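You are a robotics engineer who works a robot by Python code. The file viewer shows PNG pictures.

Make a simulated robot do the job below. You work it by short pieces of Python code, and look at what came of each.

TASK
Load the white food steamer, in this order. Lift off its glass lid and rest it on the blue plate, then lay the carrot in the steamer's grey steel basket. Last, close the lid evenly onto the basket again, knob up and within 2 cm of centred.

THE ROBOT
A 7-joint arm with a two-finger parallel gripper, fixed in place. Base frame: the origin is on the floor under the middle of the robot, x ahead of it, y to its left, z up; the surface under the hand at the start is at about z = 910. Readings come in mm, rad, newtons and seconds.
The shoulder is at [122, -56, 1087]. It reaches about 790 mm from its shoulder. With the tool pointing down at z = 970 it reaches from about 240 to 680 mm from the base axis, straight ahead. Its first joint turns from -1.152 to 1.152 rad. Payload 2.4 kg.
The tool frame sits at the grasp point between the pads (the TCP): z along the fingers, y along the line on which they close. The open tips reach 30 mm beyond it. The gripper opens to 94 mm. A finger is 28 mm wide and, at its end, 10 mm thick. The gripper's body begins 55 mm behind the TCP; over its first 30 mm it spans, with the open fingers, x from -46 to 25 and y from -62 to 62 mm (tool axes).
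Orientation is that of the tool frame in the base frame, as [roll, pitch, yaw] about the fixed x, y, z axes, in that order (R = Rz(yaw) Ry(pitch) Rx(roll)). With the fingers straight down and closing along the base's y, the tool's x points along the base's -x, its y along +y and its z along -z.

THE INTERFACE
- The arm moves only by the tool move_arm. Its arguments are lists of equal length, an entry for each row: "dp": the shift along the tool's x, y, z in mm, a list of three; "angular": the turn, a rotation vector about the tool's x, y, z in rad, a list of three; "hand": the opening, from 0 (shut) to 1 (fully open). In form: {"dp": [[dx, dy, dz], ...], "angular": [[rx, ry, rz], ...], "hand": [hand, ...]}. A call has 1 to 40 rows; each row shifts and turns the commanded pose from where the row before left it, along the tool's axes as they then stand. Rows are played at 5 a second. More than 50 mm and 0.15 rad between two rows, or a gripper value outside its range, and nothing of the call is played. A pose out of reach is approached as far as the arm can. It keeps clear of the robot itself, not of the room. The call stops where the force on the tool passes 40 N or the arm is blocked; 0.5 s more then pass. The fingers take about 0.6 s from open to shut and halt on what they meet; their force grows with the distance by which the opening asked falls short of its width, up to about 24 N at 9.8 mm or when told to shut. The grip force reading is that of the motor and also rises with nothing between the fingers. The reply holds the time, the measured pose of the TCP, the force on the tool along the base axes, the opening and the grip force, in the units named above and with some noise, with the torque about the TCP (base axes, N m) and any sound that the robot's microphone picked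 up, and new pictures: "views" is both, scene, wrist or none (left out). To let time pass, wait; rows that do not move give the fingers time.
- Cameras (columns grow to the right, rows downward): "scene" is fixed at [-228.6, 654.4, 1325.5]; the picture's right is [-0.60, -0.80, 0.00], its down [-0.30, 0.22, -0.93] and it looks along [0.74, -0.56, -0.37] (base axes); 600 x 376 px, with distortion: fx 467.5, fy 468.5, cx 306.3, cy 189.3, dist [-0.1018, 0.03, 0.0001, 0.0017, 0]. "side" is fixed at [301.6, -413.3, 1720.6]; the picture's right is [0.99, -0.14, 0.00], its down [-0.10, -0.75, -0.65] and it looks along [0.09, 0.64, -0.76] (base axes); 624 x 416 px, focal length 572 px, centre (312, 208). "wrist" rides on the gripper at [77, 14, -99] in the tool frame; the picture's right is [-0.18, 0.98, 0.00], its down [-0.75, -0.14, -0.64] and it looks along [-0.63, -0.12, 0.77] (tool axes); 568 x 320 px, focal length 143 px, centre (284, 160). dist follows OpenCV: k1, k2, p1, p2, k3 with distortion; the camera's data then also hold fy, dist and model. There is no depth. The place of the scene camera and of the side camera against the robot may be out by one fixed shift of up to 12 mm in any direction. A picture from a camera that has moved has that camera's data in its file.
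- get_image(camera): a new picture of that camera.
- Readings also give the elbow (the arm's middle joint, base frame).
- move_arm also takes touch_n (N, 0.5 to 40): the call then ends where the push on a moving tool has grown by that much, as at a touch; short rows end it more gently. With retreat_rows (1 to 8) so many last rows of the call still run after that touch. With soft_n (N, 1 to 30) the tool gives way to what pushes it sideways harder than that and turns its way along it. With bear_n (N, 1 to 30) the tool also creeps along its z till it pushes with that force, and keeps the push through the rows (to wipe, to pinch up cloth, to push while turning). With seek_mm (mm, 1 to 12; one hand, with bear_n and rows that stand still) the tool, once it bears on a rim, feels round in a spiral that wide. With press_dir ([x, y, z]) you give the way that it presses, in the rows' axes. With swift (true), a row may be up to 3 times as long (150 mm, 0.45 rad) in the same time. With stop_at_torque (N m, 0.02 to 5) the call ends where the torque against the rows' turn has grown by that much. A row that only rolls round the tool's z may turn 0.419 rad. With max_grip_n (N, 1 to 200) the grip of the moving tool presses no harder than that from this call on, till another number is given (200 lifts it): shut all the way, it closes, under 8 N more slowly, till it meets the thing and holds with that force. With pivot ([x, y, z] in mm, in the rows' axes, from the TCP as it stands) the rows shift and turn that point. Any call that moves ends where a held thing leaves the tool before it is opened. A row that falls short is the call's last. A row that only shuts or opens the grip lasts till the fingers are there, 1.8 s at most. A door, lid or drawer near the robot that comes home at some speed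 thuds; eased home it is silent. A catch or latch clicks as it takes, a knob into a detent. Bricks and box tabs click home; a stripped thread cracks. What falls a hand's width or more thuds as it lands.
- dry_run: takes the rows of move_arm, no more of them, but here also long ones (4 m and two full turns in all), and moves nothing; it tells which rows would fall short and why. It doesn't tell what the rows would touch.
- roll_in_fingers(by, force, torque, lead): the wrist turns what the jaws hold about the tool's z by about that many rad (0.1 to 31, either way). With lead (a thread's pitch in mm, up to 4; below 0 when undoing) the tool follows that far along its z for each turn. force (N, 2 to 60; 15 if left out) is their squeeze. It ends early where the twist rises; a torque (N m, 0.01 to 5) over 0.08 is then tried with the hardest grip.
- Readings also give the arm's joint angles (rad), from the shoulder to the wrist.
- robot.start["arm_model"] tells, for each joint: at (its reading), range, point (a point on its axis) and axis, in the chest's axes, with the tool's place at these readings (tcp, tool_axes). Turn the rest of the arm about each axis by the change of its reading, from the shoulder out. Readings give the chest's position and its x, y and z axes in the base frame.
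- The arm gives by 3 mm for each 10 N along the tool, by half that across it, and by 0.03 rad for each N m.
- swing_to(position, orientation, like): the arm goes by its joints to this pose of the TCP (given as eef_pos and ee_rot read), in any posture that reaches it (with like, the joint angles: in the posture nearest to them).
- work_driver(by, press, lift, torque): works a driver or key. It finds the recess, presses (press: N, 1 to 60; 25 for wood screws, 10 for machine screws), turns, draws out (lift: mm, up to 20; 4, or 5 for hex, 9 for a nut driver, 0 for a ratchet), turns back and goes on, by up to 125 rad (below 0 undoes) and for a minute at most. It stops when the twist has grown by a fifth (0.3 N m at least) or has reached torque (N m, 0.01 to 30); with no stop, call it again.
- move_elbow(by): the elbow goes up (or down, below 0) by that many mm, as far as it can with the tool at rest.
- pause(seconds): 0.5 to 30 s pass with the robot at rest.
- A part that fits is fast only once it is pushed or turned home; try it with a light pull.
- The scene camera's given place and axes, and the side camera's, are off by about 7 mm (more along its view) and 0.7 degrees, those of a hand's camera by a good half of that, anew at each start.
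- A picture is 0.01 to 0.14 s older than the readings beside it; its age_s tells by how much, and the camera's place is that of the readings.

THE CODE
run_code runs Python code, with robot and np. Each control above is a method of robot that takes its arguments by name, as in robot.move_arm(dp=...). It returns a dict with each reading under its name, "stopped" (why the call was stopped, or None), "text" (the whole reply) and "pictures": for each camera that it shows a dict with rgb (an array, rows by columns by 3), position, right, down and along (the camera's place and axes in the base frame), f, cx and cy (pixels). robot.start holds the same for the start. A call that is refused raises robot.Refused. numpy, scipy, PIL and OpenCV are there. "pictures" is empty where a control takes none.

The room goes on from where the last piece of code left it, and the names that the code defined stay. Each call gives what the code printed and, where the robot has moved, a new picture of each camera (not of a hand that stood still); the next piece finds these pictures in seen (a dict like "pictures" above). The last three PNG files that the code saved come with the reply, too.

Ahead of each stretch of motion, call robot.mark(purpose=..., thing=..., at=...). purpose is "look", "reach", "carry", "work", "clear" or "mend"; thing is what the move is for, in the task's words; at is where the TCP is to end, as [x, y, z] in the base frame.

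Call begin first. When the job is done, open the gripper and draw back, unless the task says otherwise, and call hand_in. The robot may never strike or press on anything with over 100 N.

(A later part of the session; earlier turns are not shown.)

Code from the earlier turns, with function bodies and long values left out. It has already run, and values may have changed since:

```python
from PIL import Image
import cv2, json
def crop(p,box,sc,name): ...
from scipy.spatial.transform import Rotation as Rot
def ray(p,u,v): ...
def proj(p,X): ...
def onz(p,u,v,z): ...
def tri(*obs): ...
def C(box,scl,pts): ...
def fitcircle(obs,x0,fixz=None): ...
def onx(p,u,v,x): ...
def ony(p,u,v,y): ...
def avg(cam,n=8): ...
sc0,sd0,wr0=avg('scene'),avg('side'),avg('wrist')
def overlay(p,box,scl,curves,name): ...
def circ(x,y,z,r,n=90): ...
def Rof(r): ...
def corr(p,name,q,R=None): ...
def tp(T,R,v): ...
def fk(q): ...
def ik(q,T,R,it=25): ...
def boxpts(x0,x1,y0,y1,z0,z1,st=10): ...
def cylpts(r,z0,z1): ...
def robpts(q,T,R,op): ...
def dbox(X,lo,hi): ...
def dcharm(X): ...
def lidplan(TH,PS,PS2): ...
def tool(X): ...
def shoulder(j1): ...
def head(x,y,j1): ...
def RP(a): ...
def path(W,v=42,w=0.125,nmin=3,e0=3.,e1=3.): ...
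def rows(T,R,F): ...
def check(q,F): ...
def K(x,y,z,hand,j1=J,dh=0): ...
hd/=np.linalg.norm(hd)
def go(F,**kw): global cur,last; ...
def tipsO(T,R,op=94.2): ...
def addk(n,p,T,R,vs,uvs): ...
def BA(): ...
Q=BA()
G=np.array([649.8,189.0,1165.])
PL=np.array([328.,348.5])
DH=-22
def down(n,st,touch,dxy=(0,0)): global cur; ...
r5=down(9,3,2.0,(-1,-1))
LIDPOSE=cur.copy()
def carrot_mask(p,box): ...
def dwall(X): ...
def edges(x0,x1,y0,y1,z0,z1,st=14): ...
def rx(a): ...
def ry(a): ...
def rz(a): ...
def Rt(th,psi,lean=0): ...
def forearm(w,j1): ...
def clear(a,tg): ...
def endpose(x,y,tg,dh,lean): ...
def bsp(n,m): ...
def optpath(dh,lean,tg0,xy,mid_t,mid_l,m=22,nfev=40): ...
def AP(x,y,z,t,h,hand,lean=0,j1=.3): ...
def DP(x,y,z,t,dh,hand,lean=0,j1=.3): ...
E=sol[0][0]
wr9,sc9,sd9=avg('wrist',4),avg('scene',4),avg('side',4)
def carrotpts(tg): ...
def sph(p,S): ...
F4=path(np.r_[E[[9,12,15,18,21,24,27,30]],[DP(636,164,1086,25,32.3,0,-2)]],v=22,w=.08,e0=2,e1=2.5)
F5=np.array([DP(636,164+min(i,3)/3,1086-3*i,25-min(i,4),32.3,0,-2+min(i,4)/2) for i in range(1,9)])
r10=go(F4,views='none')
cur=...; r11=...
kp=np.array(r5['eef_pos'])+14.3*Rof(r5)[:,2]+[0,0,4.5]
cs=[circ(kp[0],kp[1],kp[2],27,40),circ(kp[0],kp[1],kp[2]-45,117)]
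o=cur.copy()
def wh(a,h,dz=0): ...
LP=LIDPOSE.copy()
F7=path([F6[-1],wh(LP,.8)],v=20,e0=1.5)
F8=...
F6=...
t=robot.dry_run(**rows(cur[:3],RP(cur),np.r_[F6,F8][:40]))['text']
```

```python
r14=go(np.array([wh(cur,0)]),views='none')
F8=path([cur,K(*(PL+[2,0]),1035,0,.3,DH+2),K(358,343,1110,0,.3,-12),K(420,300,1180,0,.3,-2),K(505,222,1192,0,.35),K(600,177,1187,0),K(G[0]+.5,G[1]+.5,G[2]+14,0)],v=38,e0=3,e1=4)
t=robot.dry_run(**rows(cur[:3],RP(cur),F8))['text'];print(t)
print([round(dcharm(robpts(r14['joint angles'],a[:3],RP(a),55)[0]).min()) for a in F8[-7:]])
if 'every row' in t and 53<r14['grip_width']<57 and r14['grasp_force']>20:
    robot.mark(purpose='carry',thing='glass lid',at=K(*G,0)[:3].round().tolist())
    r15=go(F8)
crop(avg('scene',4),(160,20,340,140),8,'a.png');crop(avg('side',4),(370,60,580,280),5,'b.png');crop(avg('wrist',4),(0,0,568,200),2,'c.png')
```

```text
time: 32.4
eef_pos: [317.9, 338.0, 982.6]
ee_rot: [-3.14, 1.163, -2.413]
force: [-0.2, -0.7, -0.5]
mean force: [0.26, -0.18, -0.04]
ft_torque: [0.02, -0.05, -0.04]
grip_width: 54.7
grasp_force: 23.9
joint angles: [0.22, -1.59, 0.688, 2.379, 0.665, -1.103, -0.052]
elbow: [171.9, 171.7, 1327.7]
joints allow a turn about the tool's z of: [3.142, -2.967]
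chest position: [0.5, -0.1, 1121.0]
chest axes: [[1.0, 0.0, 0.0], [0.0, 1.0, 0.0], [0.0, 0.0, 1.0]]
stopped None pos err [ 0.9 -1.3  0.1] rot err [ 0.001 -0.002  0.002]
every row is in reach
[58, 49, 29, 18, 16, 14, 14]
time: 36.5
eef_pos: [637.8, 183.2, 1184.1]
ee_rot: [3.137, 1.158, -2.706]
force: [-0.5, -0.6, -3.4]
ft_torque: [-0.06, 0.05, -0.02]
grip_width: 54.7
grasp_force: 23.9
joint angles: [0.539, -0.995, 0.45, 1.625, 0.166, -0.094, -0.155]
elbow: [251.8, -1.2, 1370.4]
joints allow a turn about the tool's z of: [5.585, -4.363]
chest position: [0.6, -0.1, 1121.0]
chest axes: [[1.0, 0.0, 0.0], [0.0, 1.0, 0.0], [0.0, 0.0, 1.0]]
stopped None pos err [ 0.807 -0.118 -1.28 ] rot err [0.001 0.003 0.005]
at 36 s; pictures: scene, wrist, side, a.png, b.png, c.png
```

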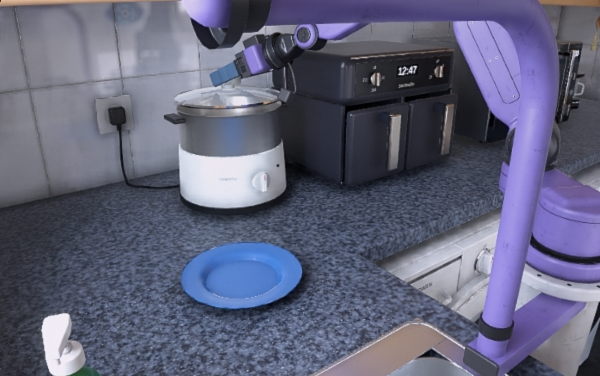

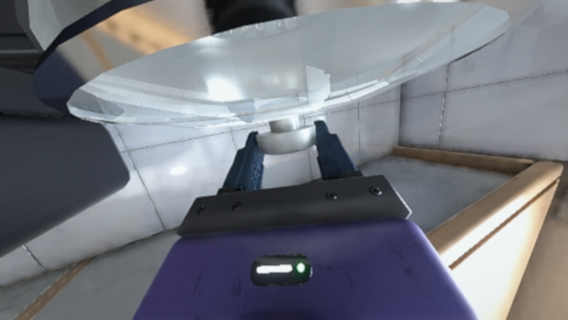

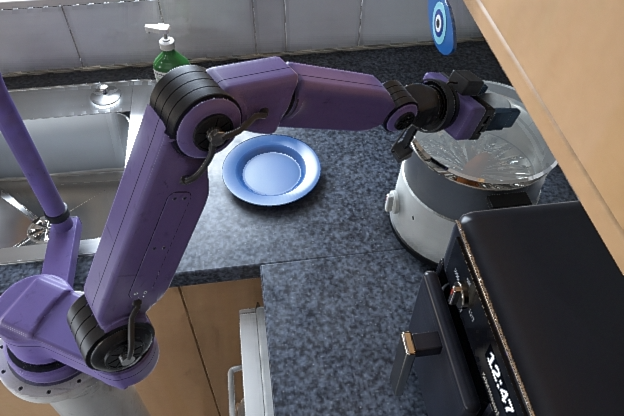

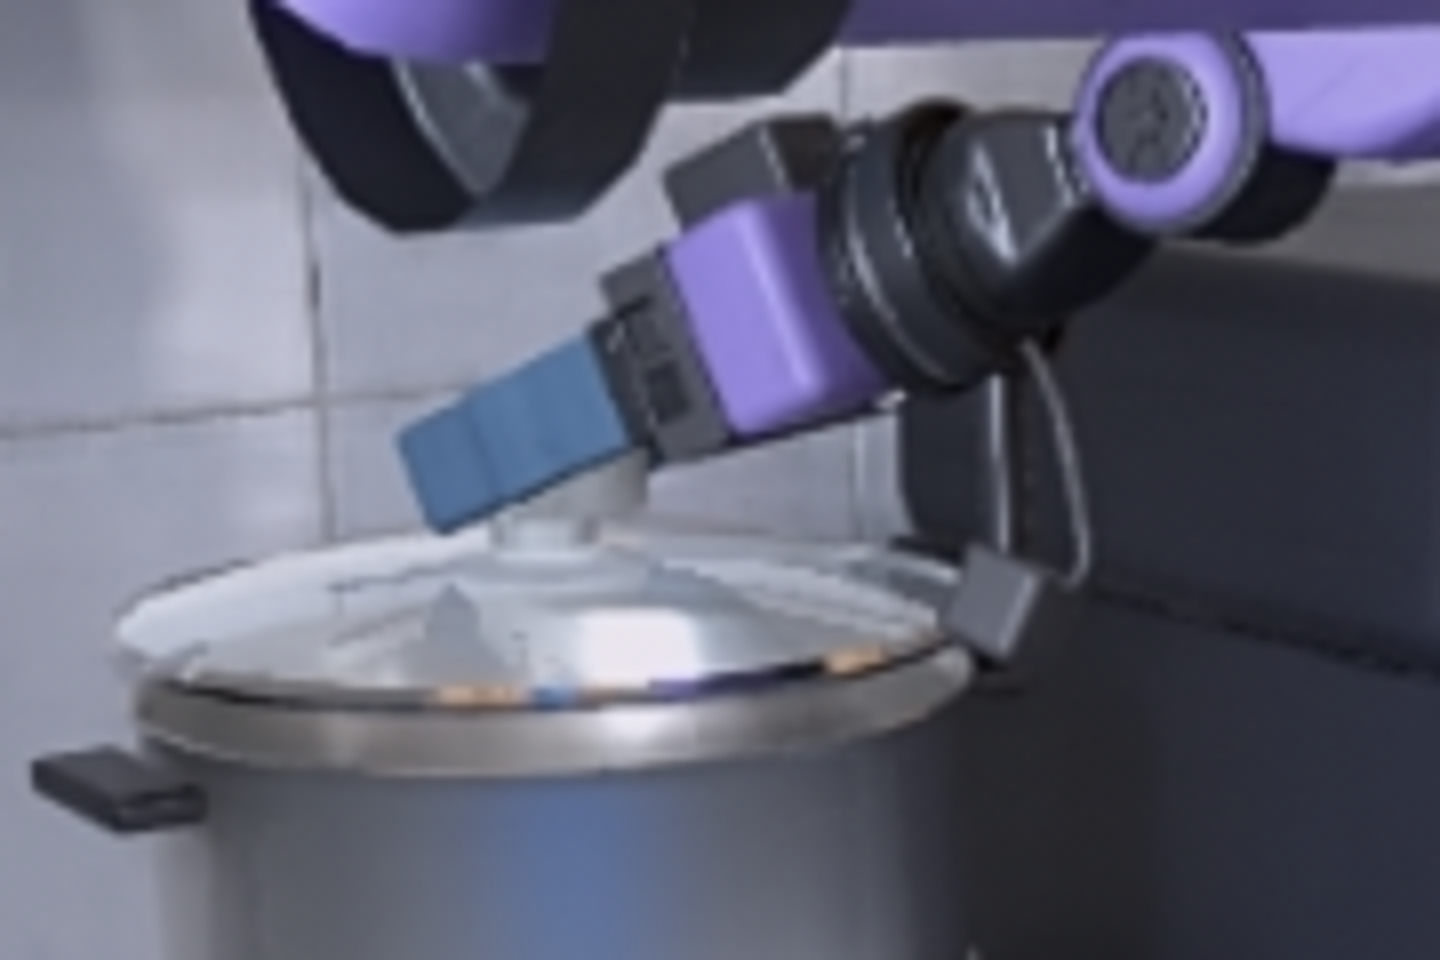

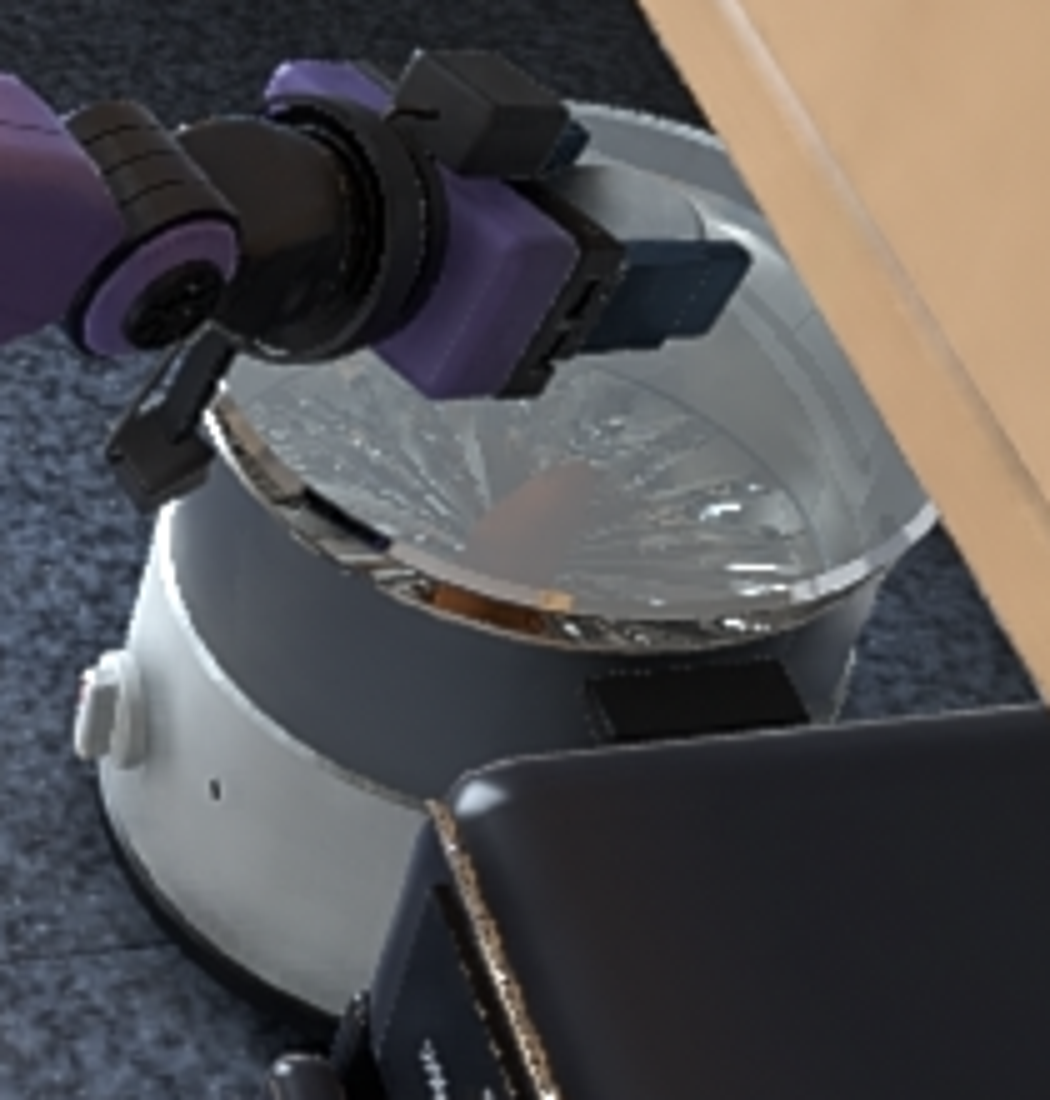

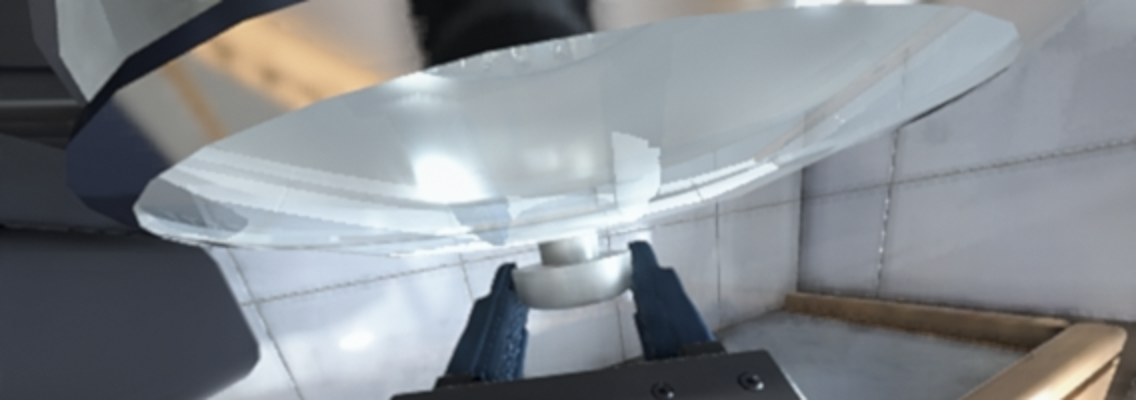

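```python
r16=down(7,3,2.5,(-.5,0))
crop(avg('scene',4),(160,20,340,140),8,'a.png')
o=wh(cur,.88,-.7)
F9=path([o,K(*(G-40*hd+[0,0,11]),.95),K(*(G-190*hd+[0,0,38]),1)],v=38,e0=3,e1=3)
check(r16['joint angles'],F9)
print(robot.dry_run(**rows(cur[:3],RP(cur),F9))['text'])
```

```text
time: 38.4
eef_pos: [637.1, 182.7, 1171.2]
ee_rot: [-3.136, 1.163, -2.699]
force: [0.6, 0.5, 0.0]
ft_torque: [-0.07, -0.08, 0.0]
grip_width: 54.7
grasp_force: 24.3
joint angles: [0.571, -1.03, 0.476, 1.637, 0.143, -0.138, -0.134]
elbow: [253.0, -3.4, 1369.0]
joints allow a turn about the tool's z of: [5.236, -4.189]
chest position: [0.5, -0.1, 1121.0]
chest axes: [[1.0, 0.0, 0.0], [0.0, 1.0, 0.0], [0.0, 0.0, 1.0]]
stopped in row 7: the force on the tool changed by as much as was asked; the commanded pose now lies on the row's line, as far along as the tool got
stopped stopped in row 7: the force on the tool changed by as much as was asked; the commanded pose now lies on the row's line, as far along as the tool got pos err [ 0.607 -0.618  6.82 ] rot err [-0.001 -0.003  0.002]
[ 632  181 1172   66    0    0] q [ 0.56 -1.02  0.46  1.67  0.16 -0.15 -0.15] e0 cab74 charm25 fry101 rim52 camrim34 low1141
[ 618  174 1177   66    0    0] q [ 0.57 -1.04  0.41  1.73  0.17 -0.16 -0.16] e0 cab74 charm26 fry102 rim55 camrim49 low1146
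[ 594  163 1184   66    0    0] q [ 0.59 -1.06  0.32  1.83  0.19 -0.18 -0.17] e0 cab78 charm29 fry97 rim53 camrim75 low1153
[ 566  150 1191   66    0    0] q [ 0.62 -1.09  0.22  1.94  0.21 -0.19 -0.19] e0 cab85 charm44 fry89 rim48 camrim107 low1160
[ 537  137 1198   66    0    0] q [ 0.63 -1.12  0.12  2.05  0.24 -0.2  -0.22] e0 cab100 charm60 fry85 rim52 camrim139 low1166
[ 508  123 1203   66    0    0] q [ 0.64 -1.13  0.01  2.16  0.28 -0.2  -0.25] e0 cab122 charm69 fry78 rim64 camrim172 low1172
[ 484  112 1207   66    0    0] q [ 0.63 -1.13 -0.08  2.25  0.32 -0.19 -0.29] e0 cab129 charm84 fry77 rim81 camrim198 low1176
[ 469  105 1209   66    0    0] q [ 0.63 -1.13 -0.15  2.3   0.35 -0.18 -0.32] e0 cab134 charm96 fry77 rim93 camrim214 low1178
[ 464  103 1209   66    0    0] q [ 0.62 -1.13 -0.17  2.32  0.36 -0.18 -0.33] e0 cab136 charm100 fry77 rim98 camrim220 low1178
every row is in reach
at 38 s; pictures: scene, wrist, side, a.png
```

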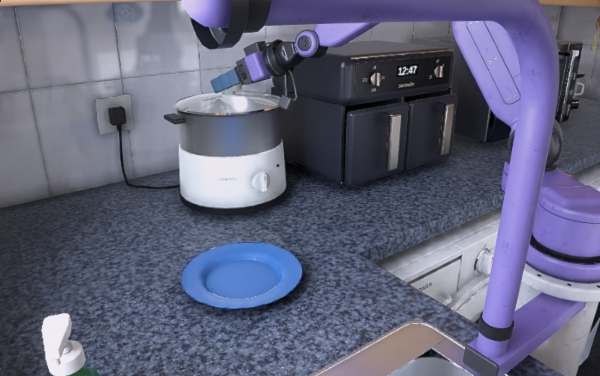

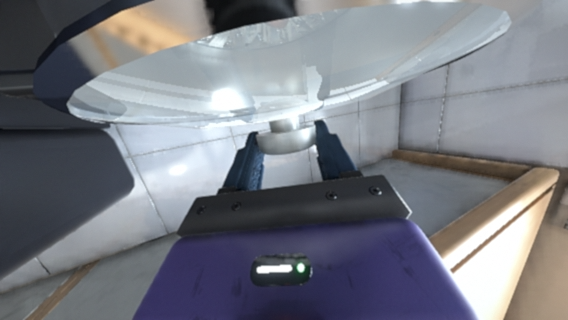

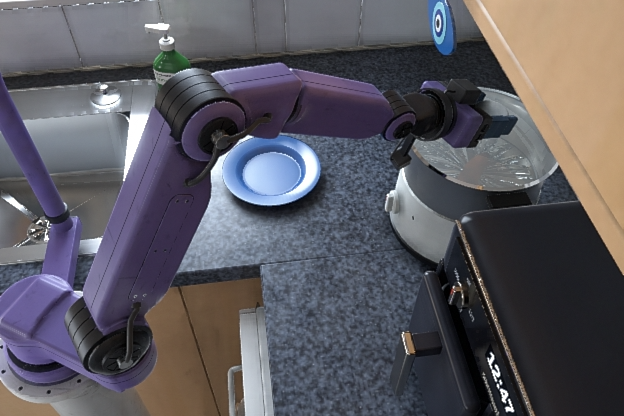

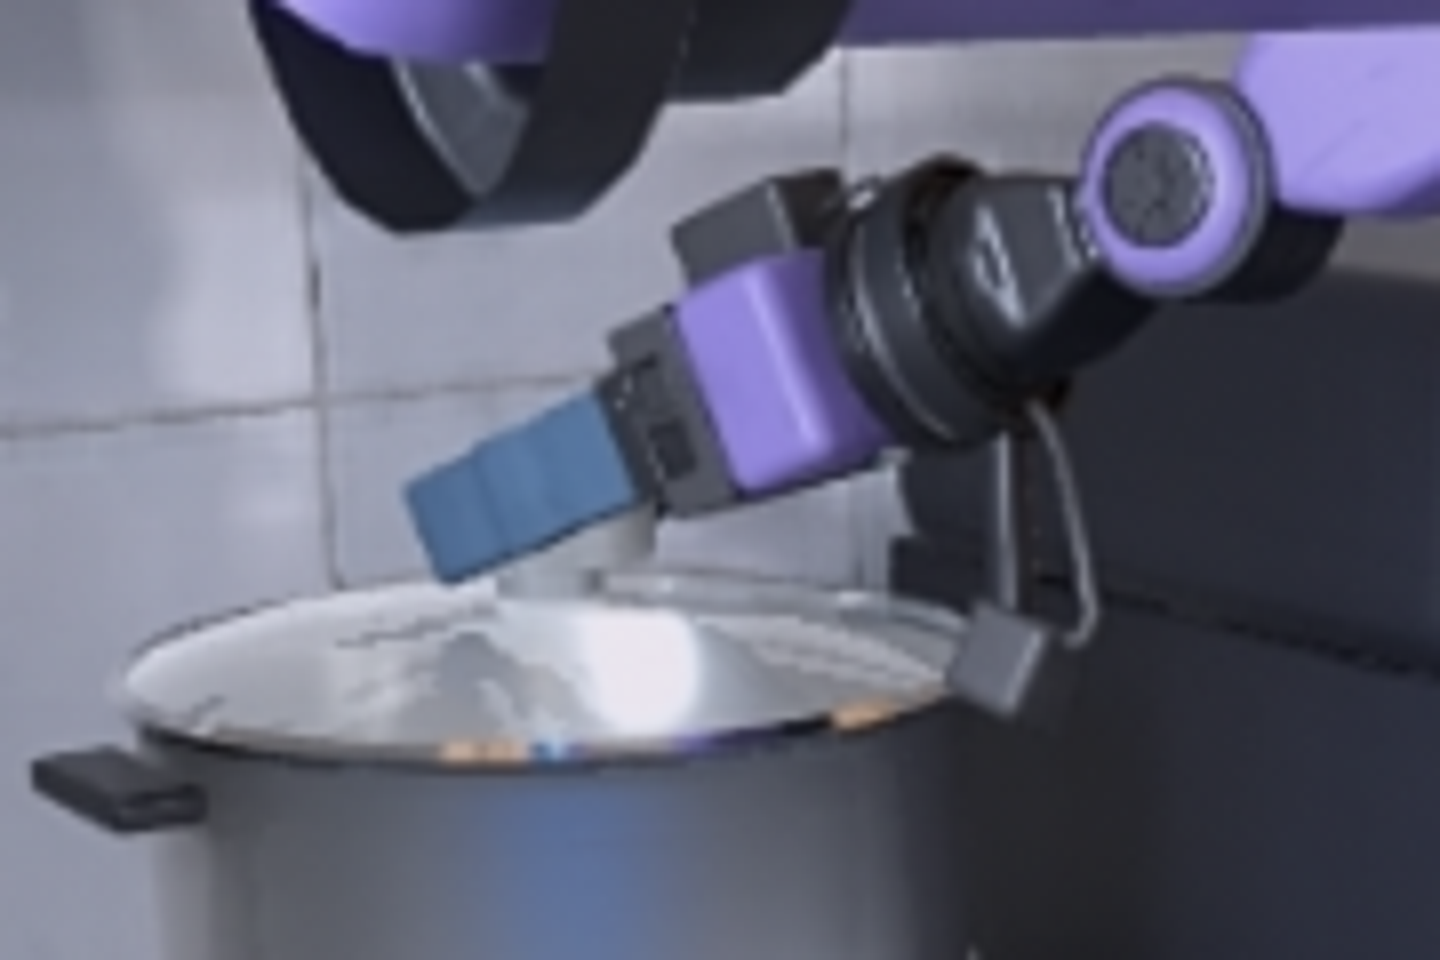

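```python
o=wh(cur,.88)
F9=path([o,K(*(G-40*hd+[0,0,11]),.95),K(*(G-190*hd+[0,0,38]),1)],v=38,e0=3,e1=3)
robot.mark(purpose='clear',thing='glass lid',at=F9[-1,:3].round().tolist())
r17=go(np.array([o]),views='none')
if r17['grip_width']>72: r18=go(F9)
scE,sdE=avg('scene',6),avg('side',6)
def pair(p,q,box,scl,name):
    im=np.concatenate([x['rgb'][box[1]:box[3],box[0]:box[2]] for x in(p,q)],1)
    Image.fromarray(im).resize((im.shape[1]*scl,im.shape[0]*scl),Image.BICUBIC).save(name)
pair(sc0,scE,(150,60,310,320),4,'a.png');pair(sd0,sdE,(370,0,580,280),3,'b.png')
for n,p,q,(x0,y0,x1,y1) in(('scene',sc0,scE,(208,74,248,100)),('side',sd0,sdE,(462,94,516,138))):
    a,b=[cv2.cvtColor(x['rgb'],cv2.COLOR_RGB2GRAY)[y0:y1,x0:x1].astype(np.float32) for x in(p,q)]
    print(n,'knob shift px',cv2.findTransformECC(a,b,np.eye(2,3,dtype=np.float32),cv2.MOTION_TRANSLATION)[1][:,2])
```

```text
time: 39.1
eef_pos: [635.7, 183.7, 1170.8]
ee_rot: [-3.136, 1.163, -2.699]
force: [-0.5, 0.5, -0.7]
mean force: [0.46, -0.06, -0.47]
ft_torque: [0.01, -0.01, -0.01]
grip_width: 82.6
grasp_force: 0.1
joint angles: [0.564, -1.025, 0.473, 1.644, 0.148, -0.14, -0.14]
elbow: [252.4, -3.1, 1366.0]
joints allow a turn about the tool's z of: [5.236, -4.189]
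chest position: [0.5, -0.1, 1121.0]
chest axes: [[1.0, 0.0, 0.0], [0.0, 1.0, 0.0], [0.0, 0.0, 1.0]]
stopped None pos err [-1.4  1.  -0.4] rot err [-0.001 -0.003  0.004]
time: 41.3
eef_pos: [464.5, 103.4, 1210.2]
ee_rot: [-3.137, 1.164, -2.697]
force: [-0.2, 0.7, -1.3]
ft_torque: [-0.02, -0.03, -0.01]
grip_width: 92.6
grasp_force: 0.1
joint angles: [0.611, -1.105, -0.178, 2.318, 0.316, -0.169, -0.291]
elbow: [86.2, -89.3, 1413.8]
joints allow a turn about the tool's z of: [3.491, -4.189]
chest position: [0.5, -0.1, 1121.0]
chest axes: [[1.0, 0.0, 0.0], [0.0, 1.0, 0.0], [0.0, 0.0, 1.0]]
stopped None pos err [0.34  0.591 0.82 ] rot err [-0.    -0.004  0.006]
scene knob shift px [ 0.524 -0.021]
side knob shift px [-0.385  0.414]
at 41 s; pictures: scene, wrist, side, a.png, b.png
```

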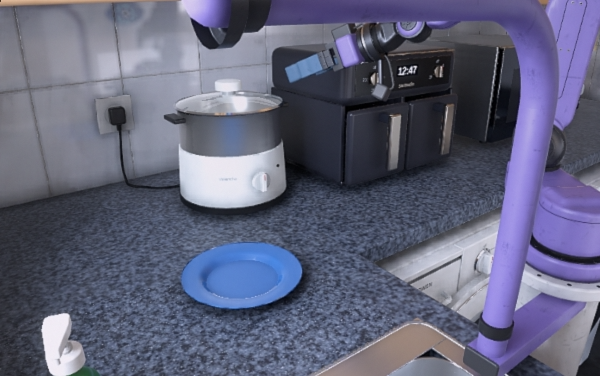

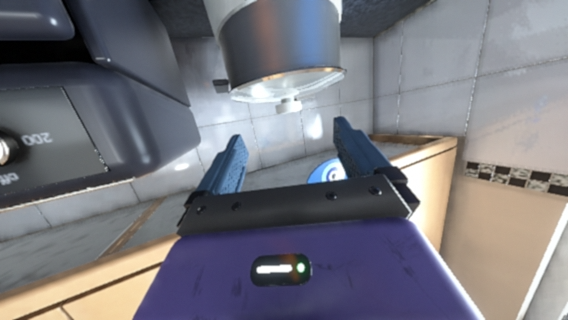

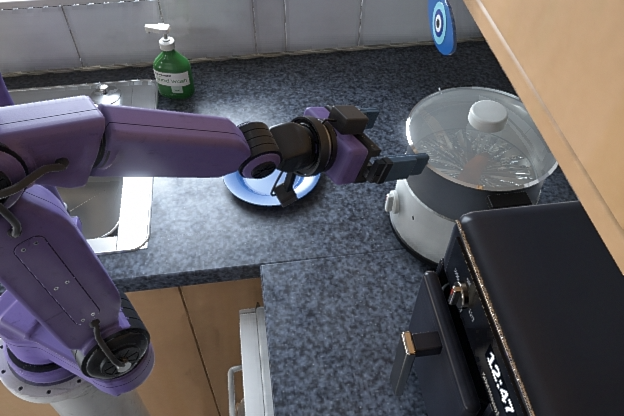

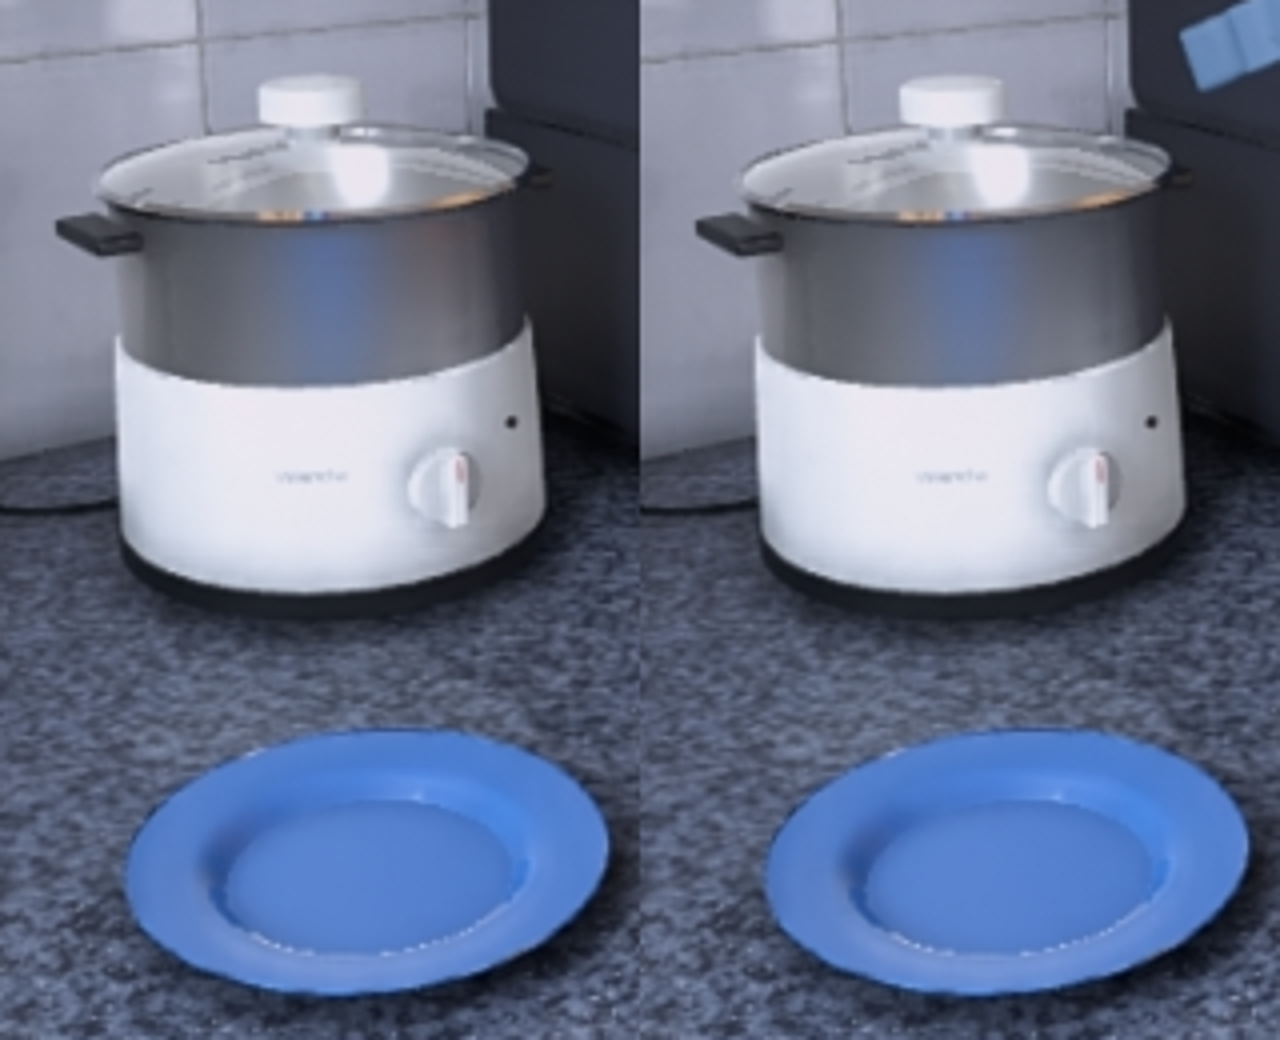

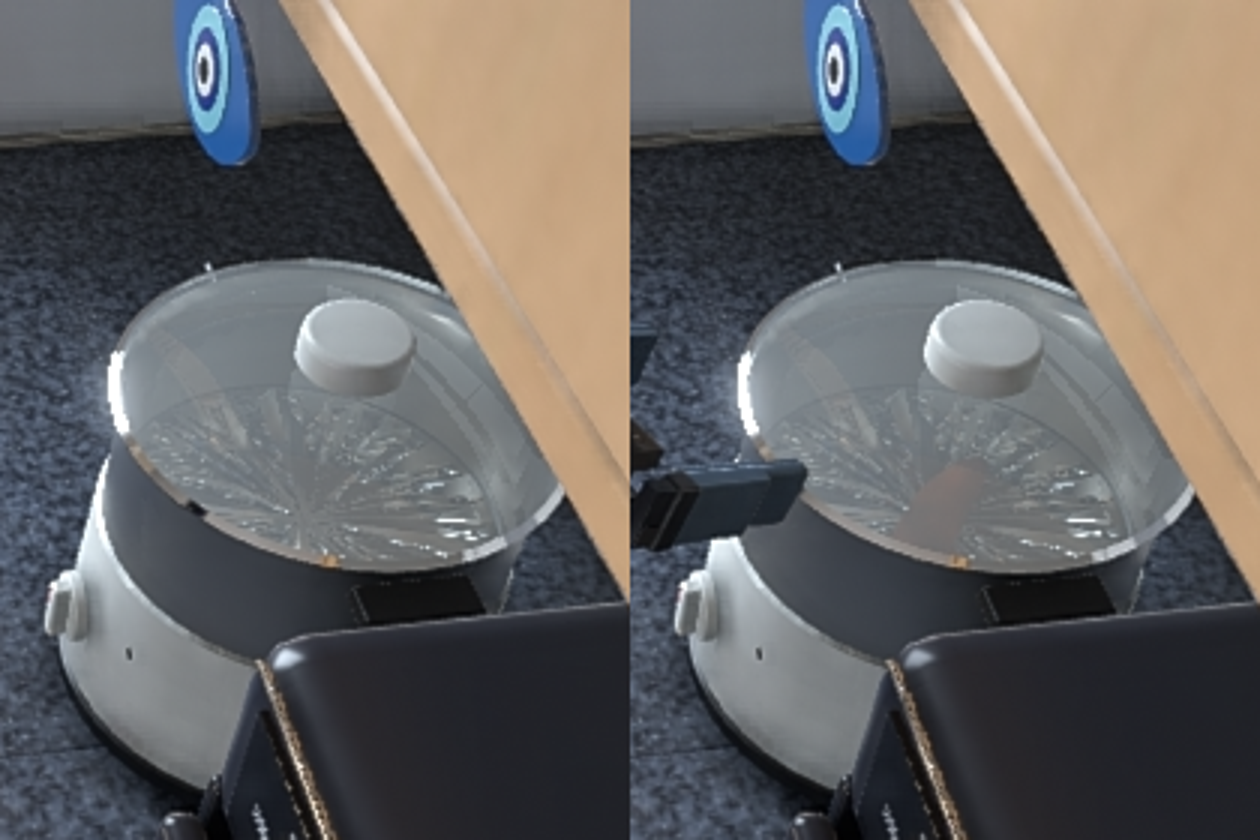

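Request:
hand_in()

```text
Handed in.
```

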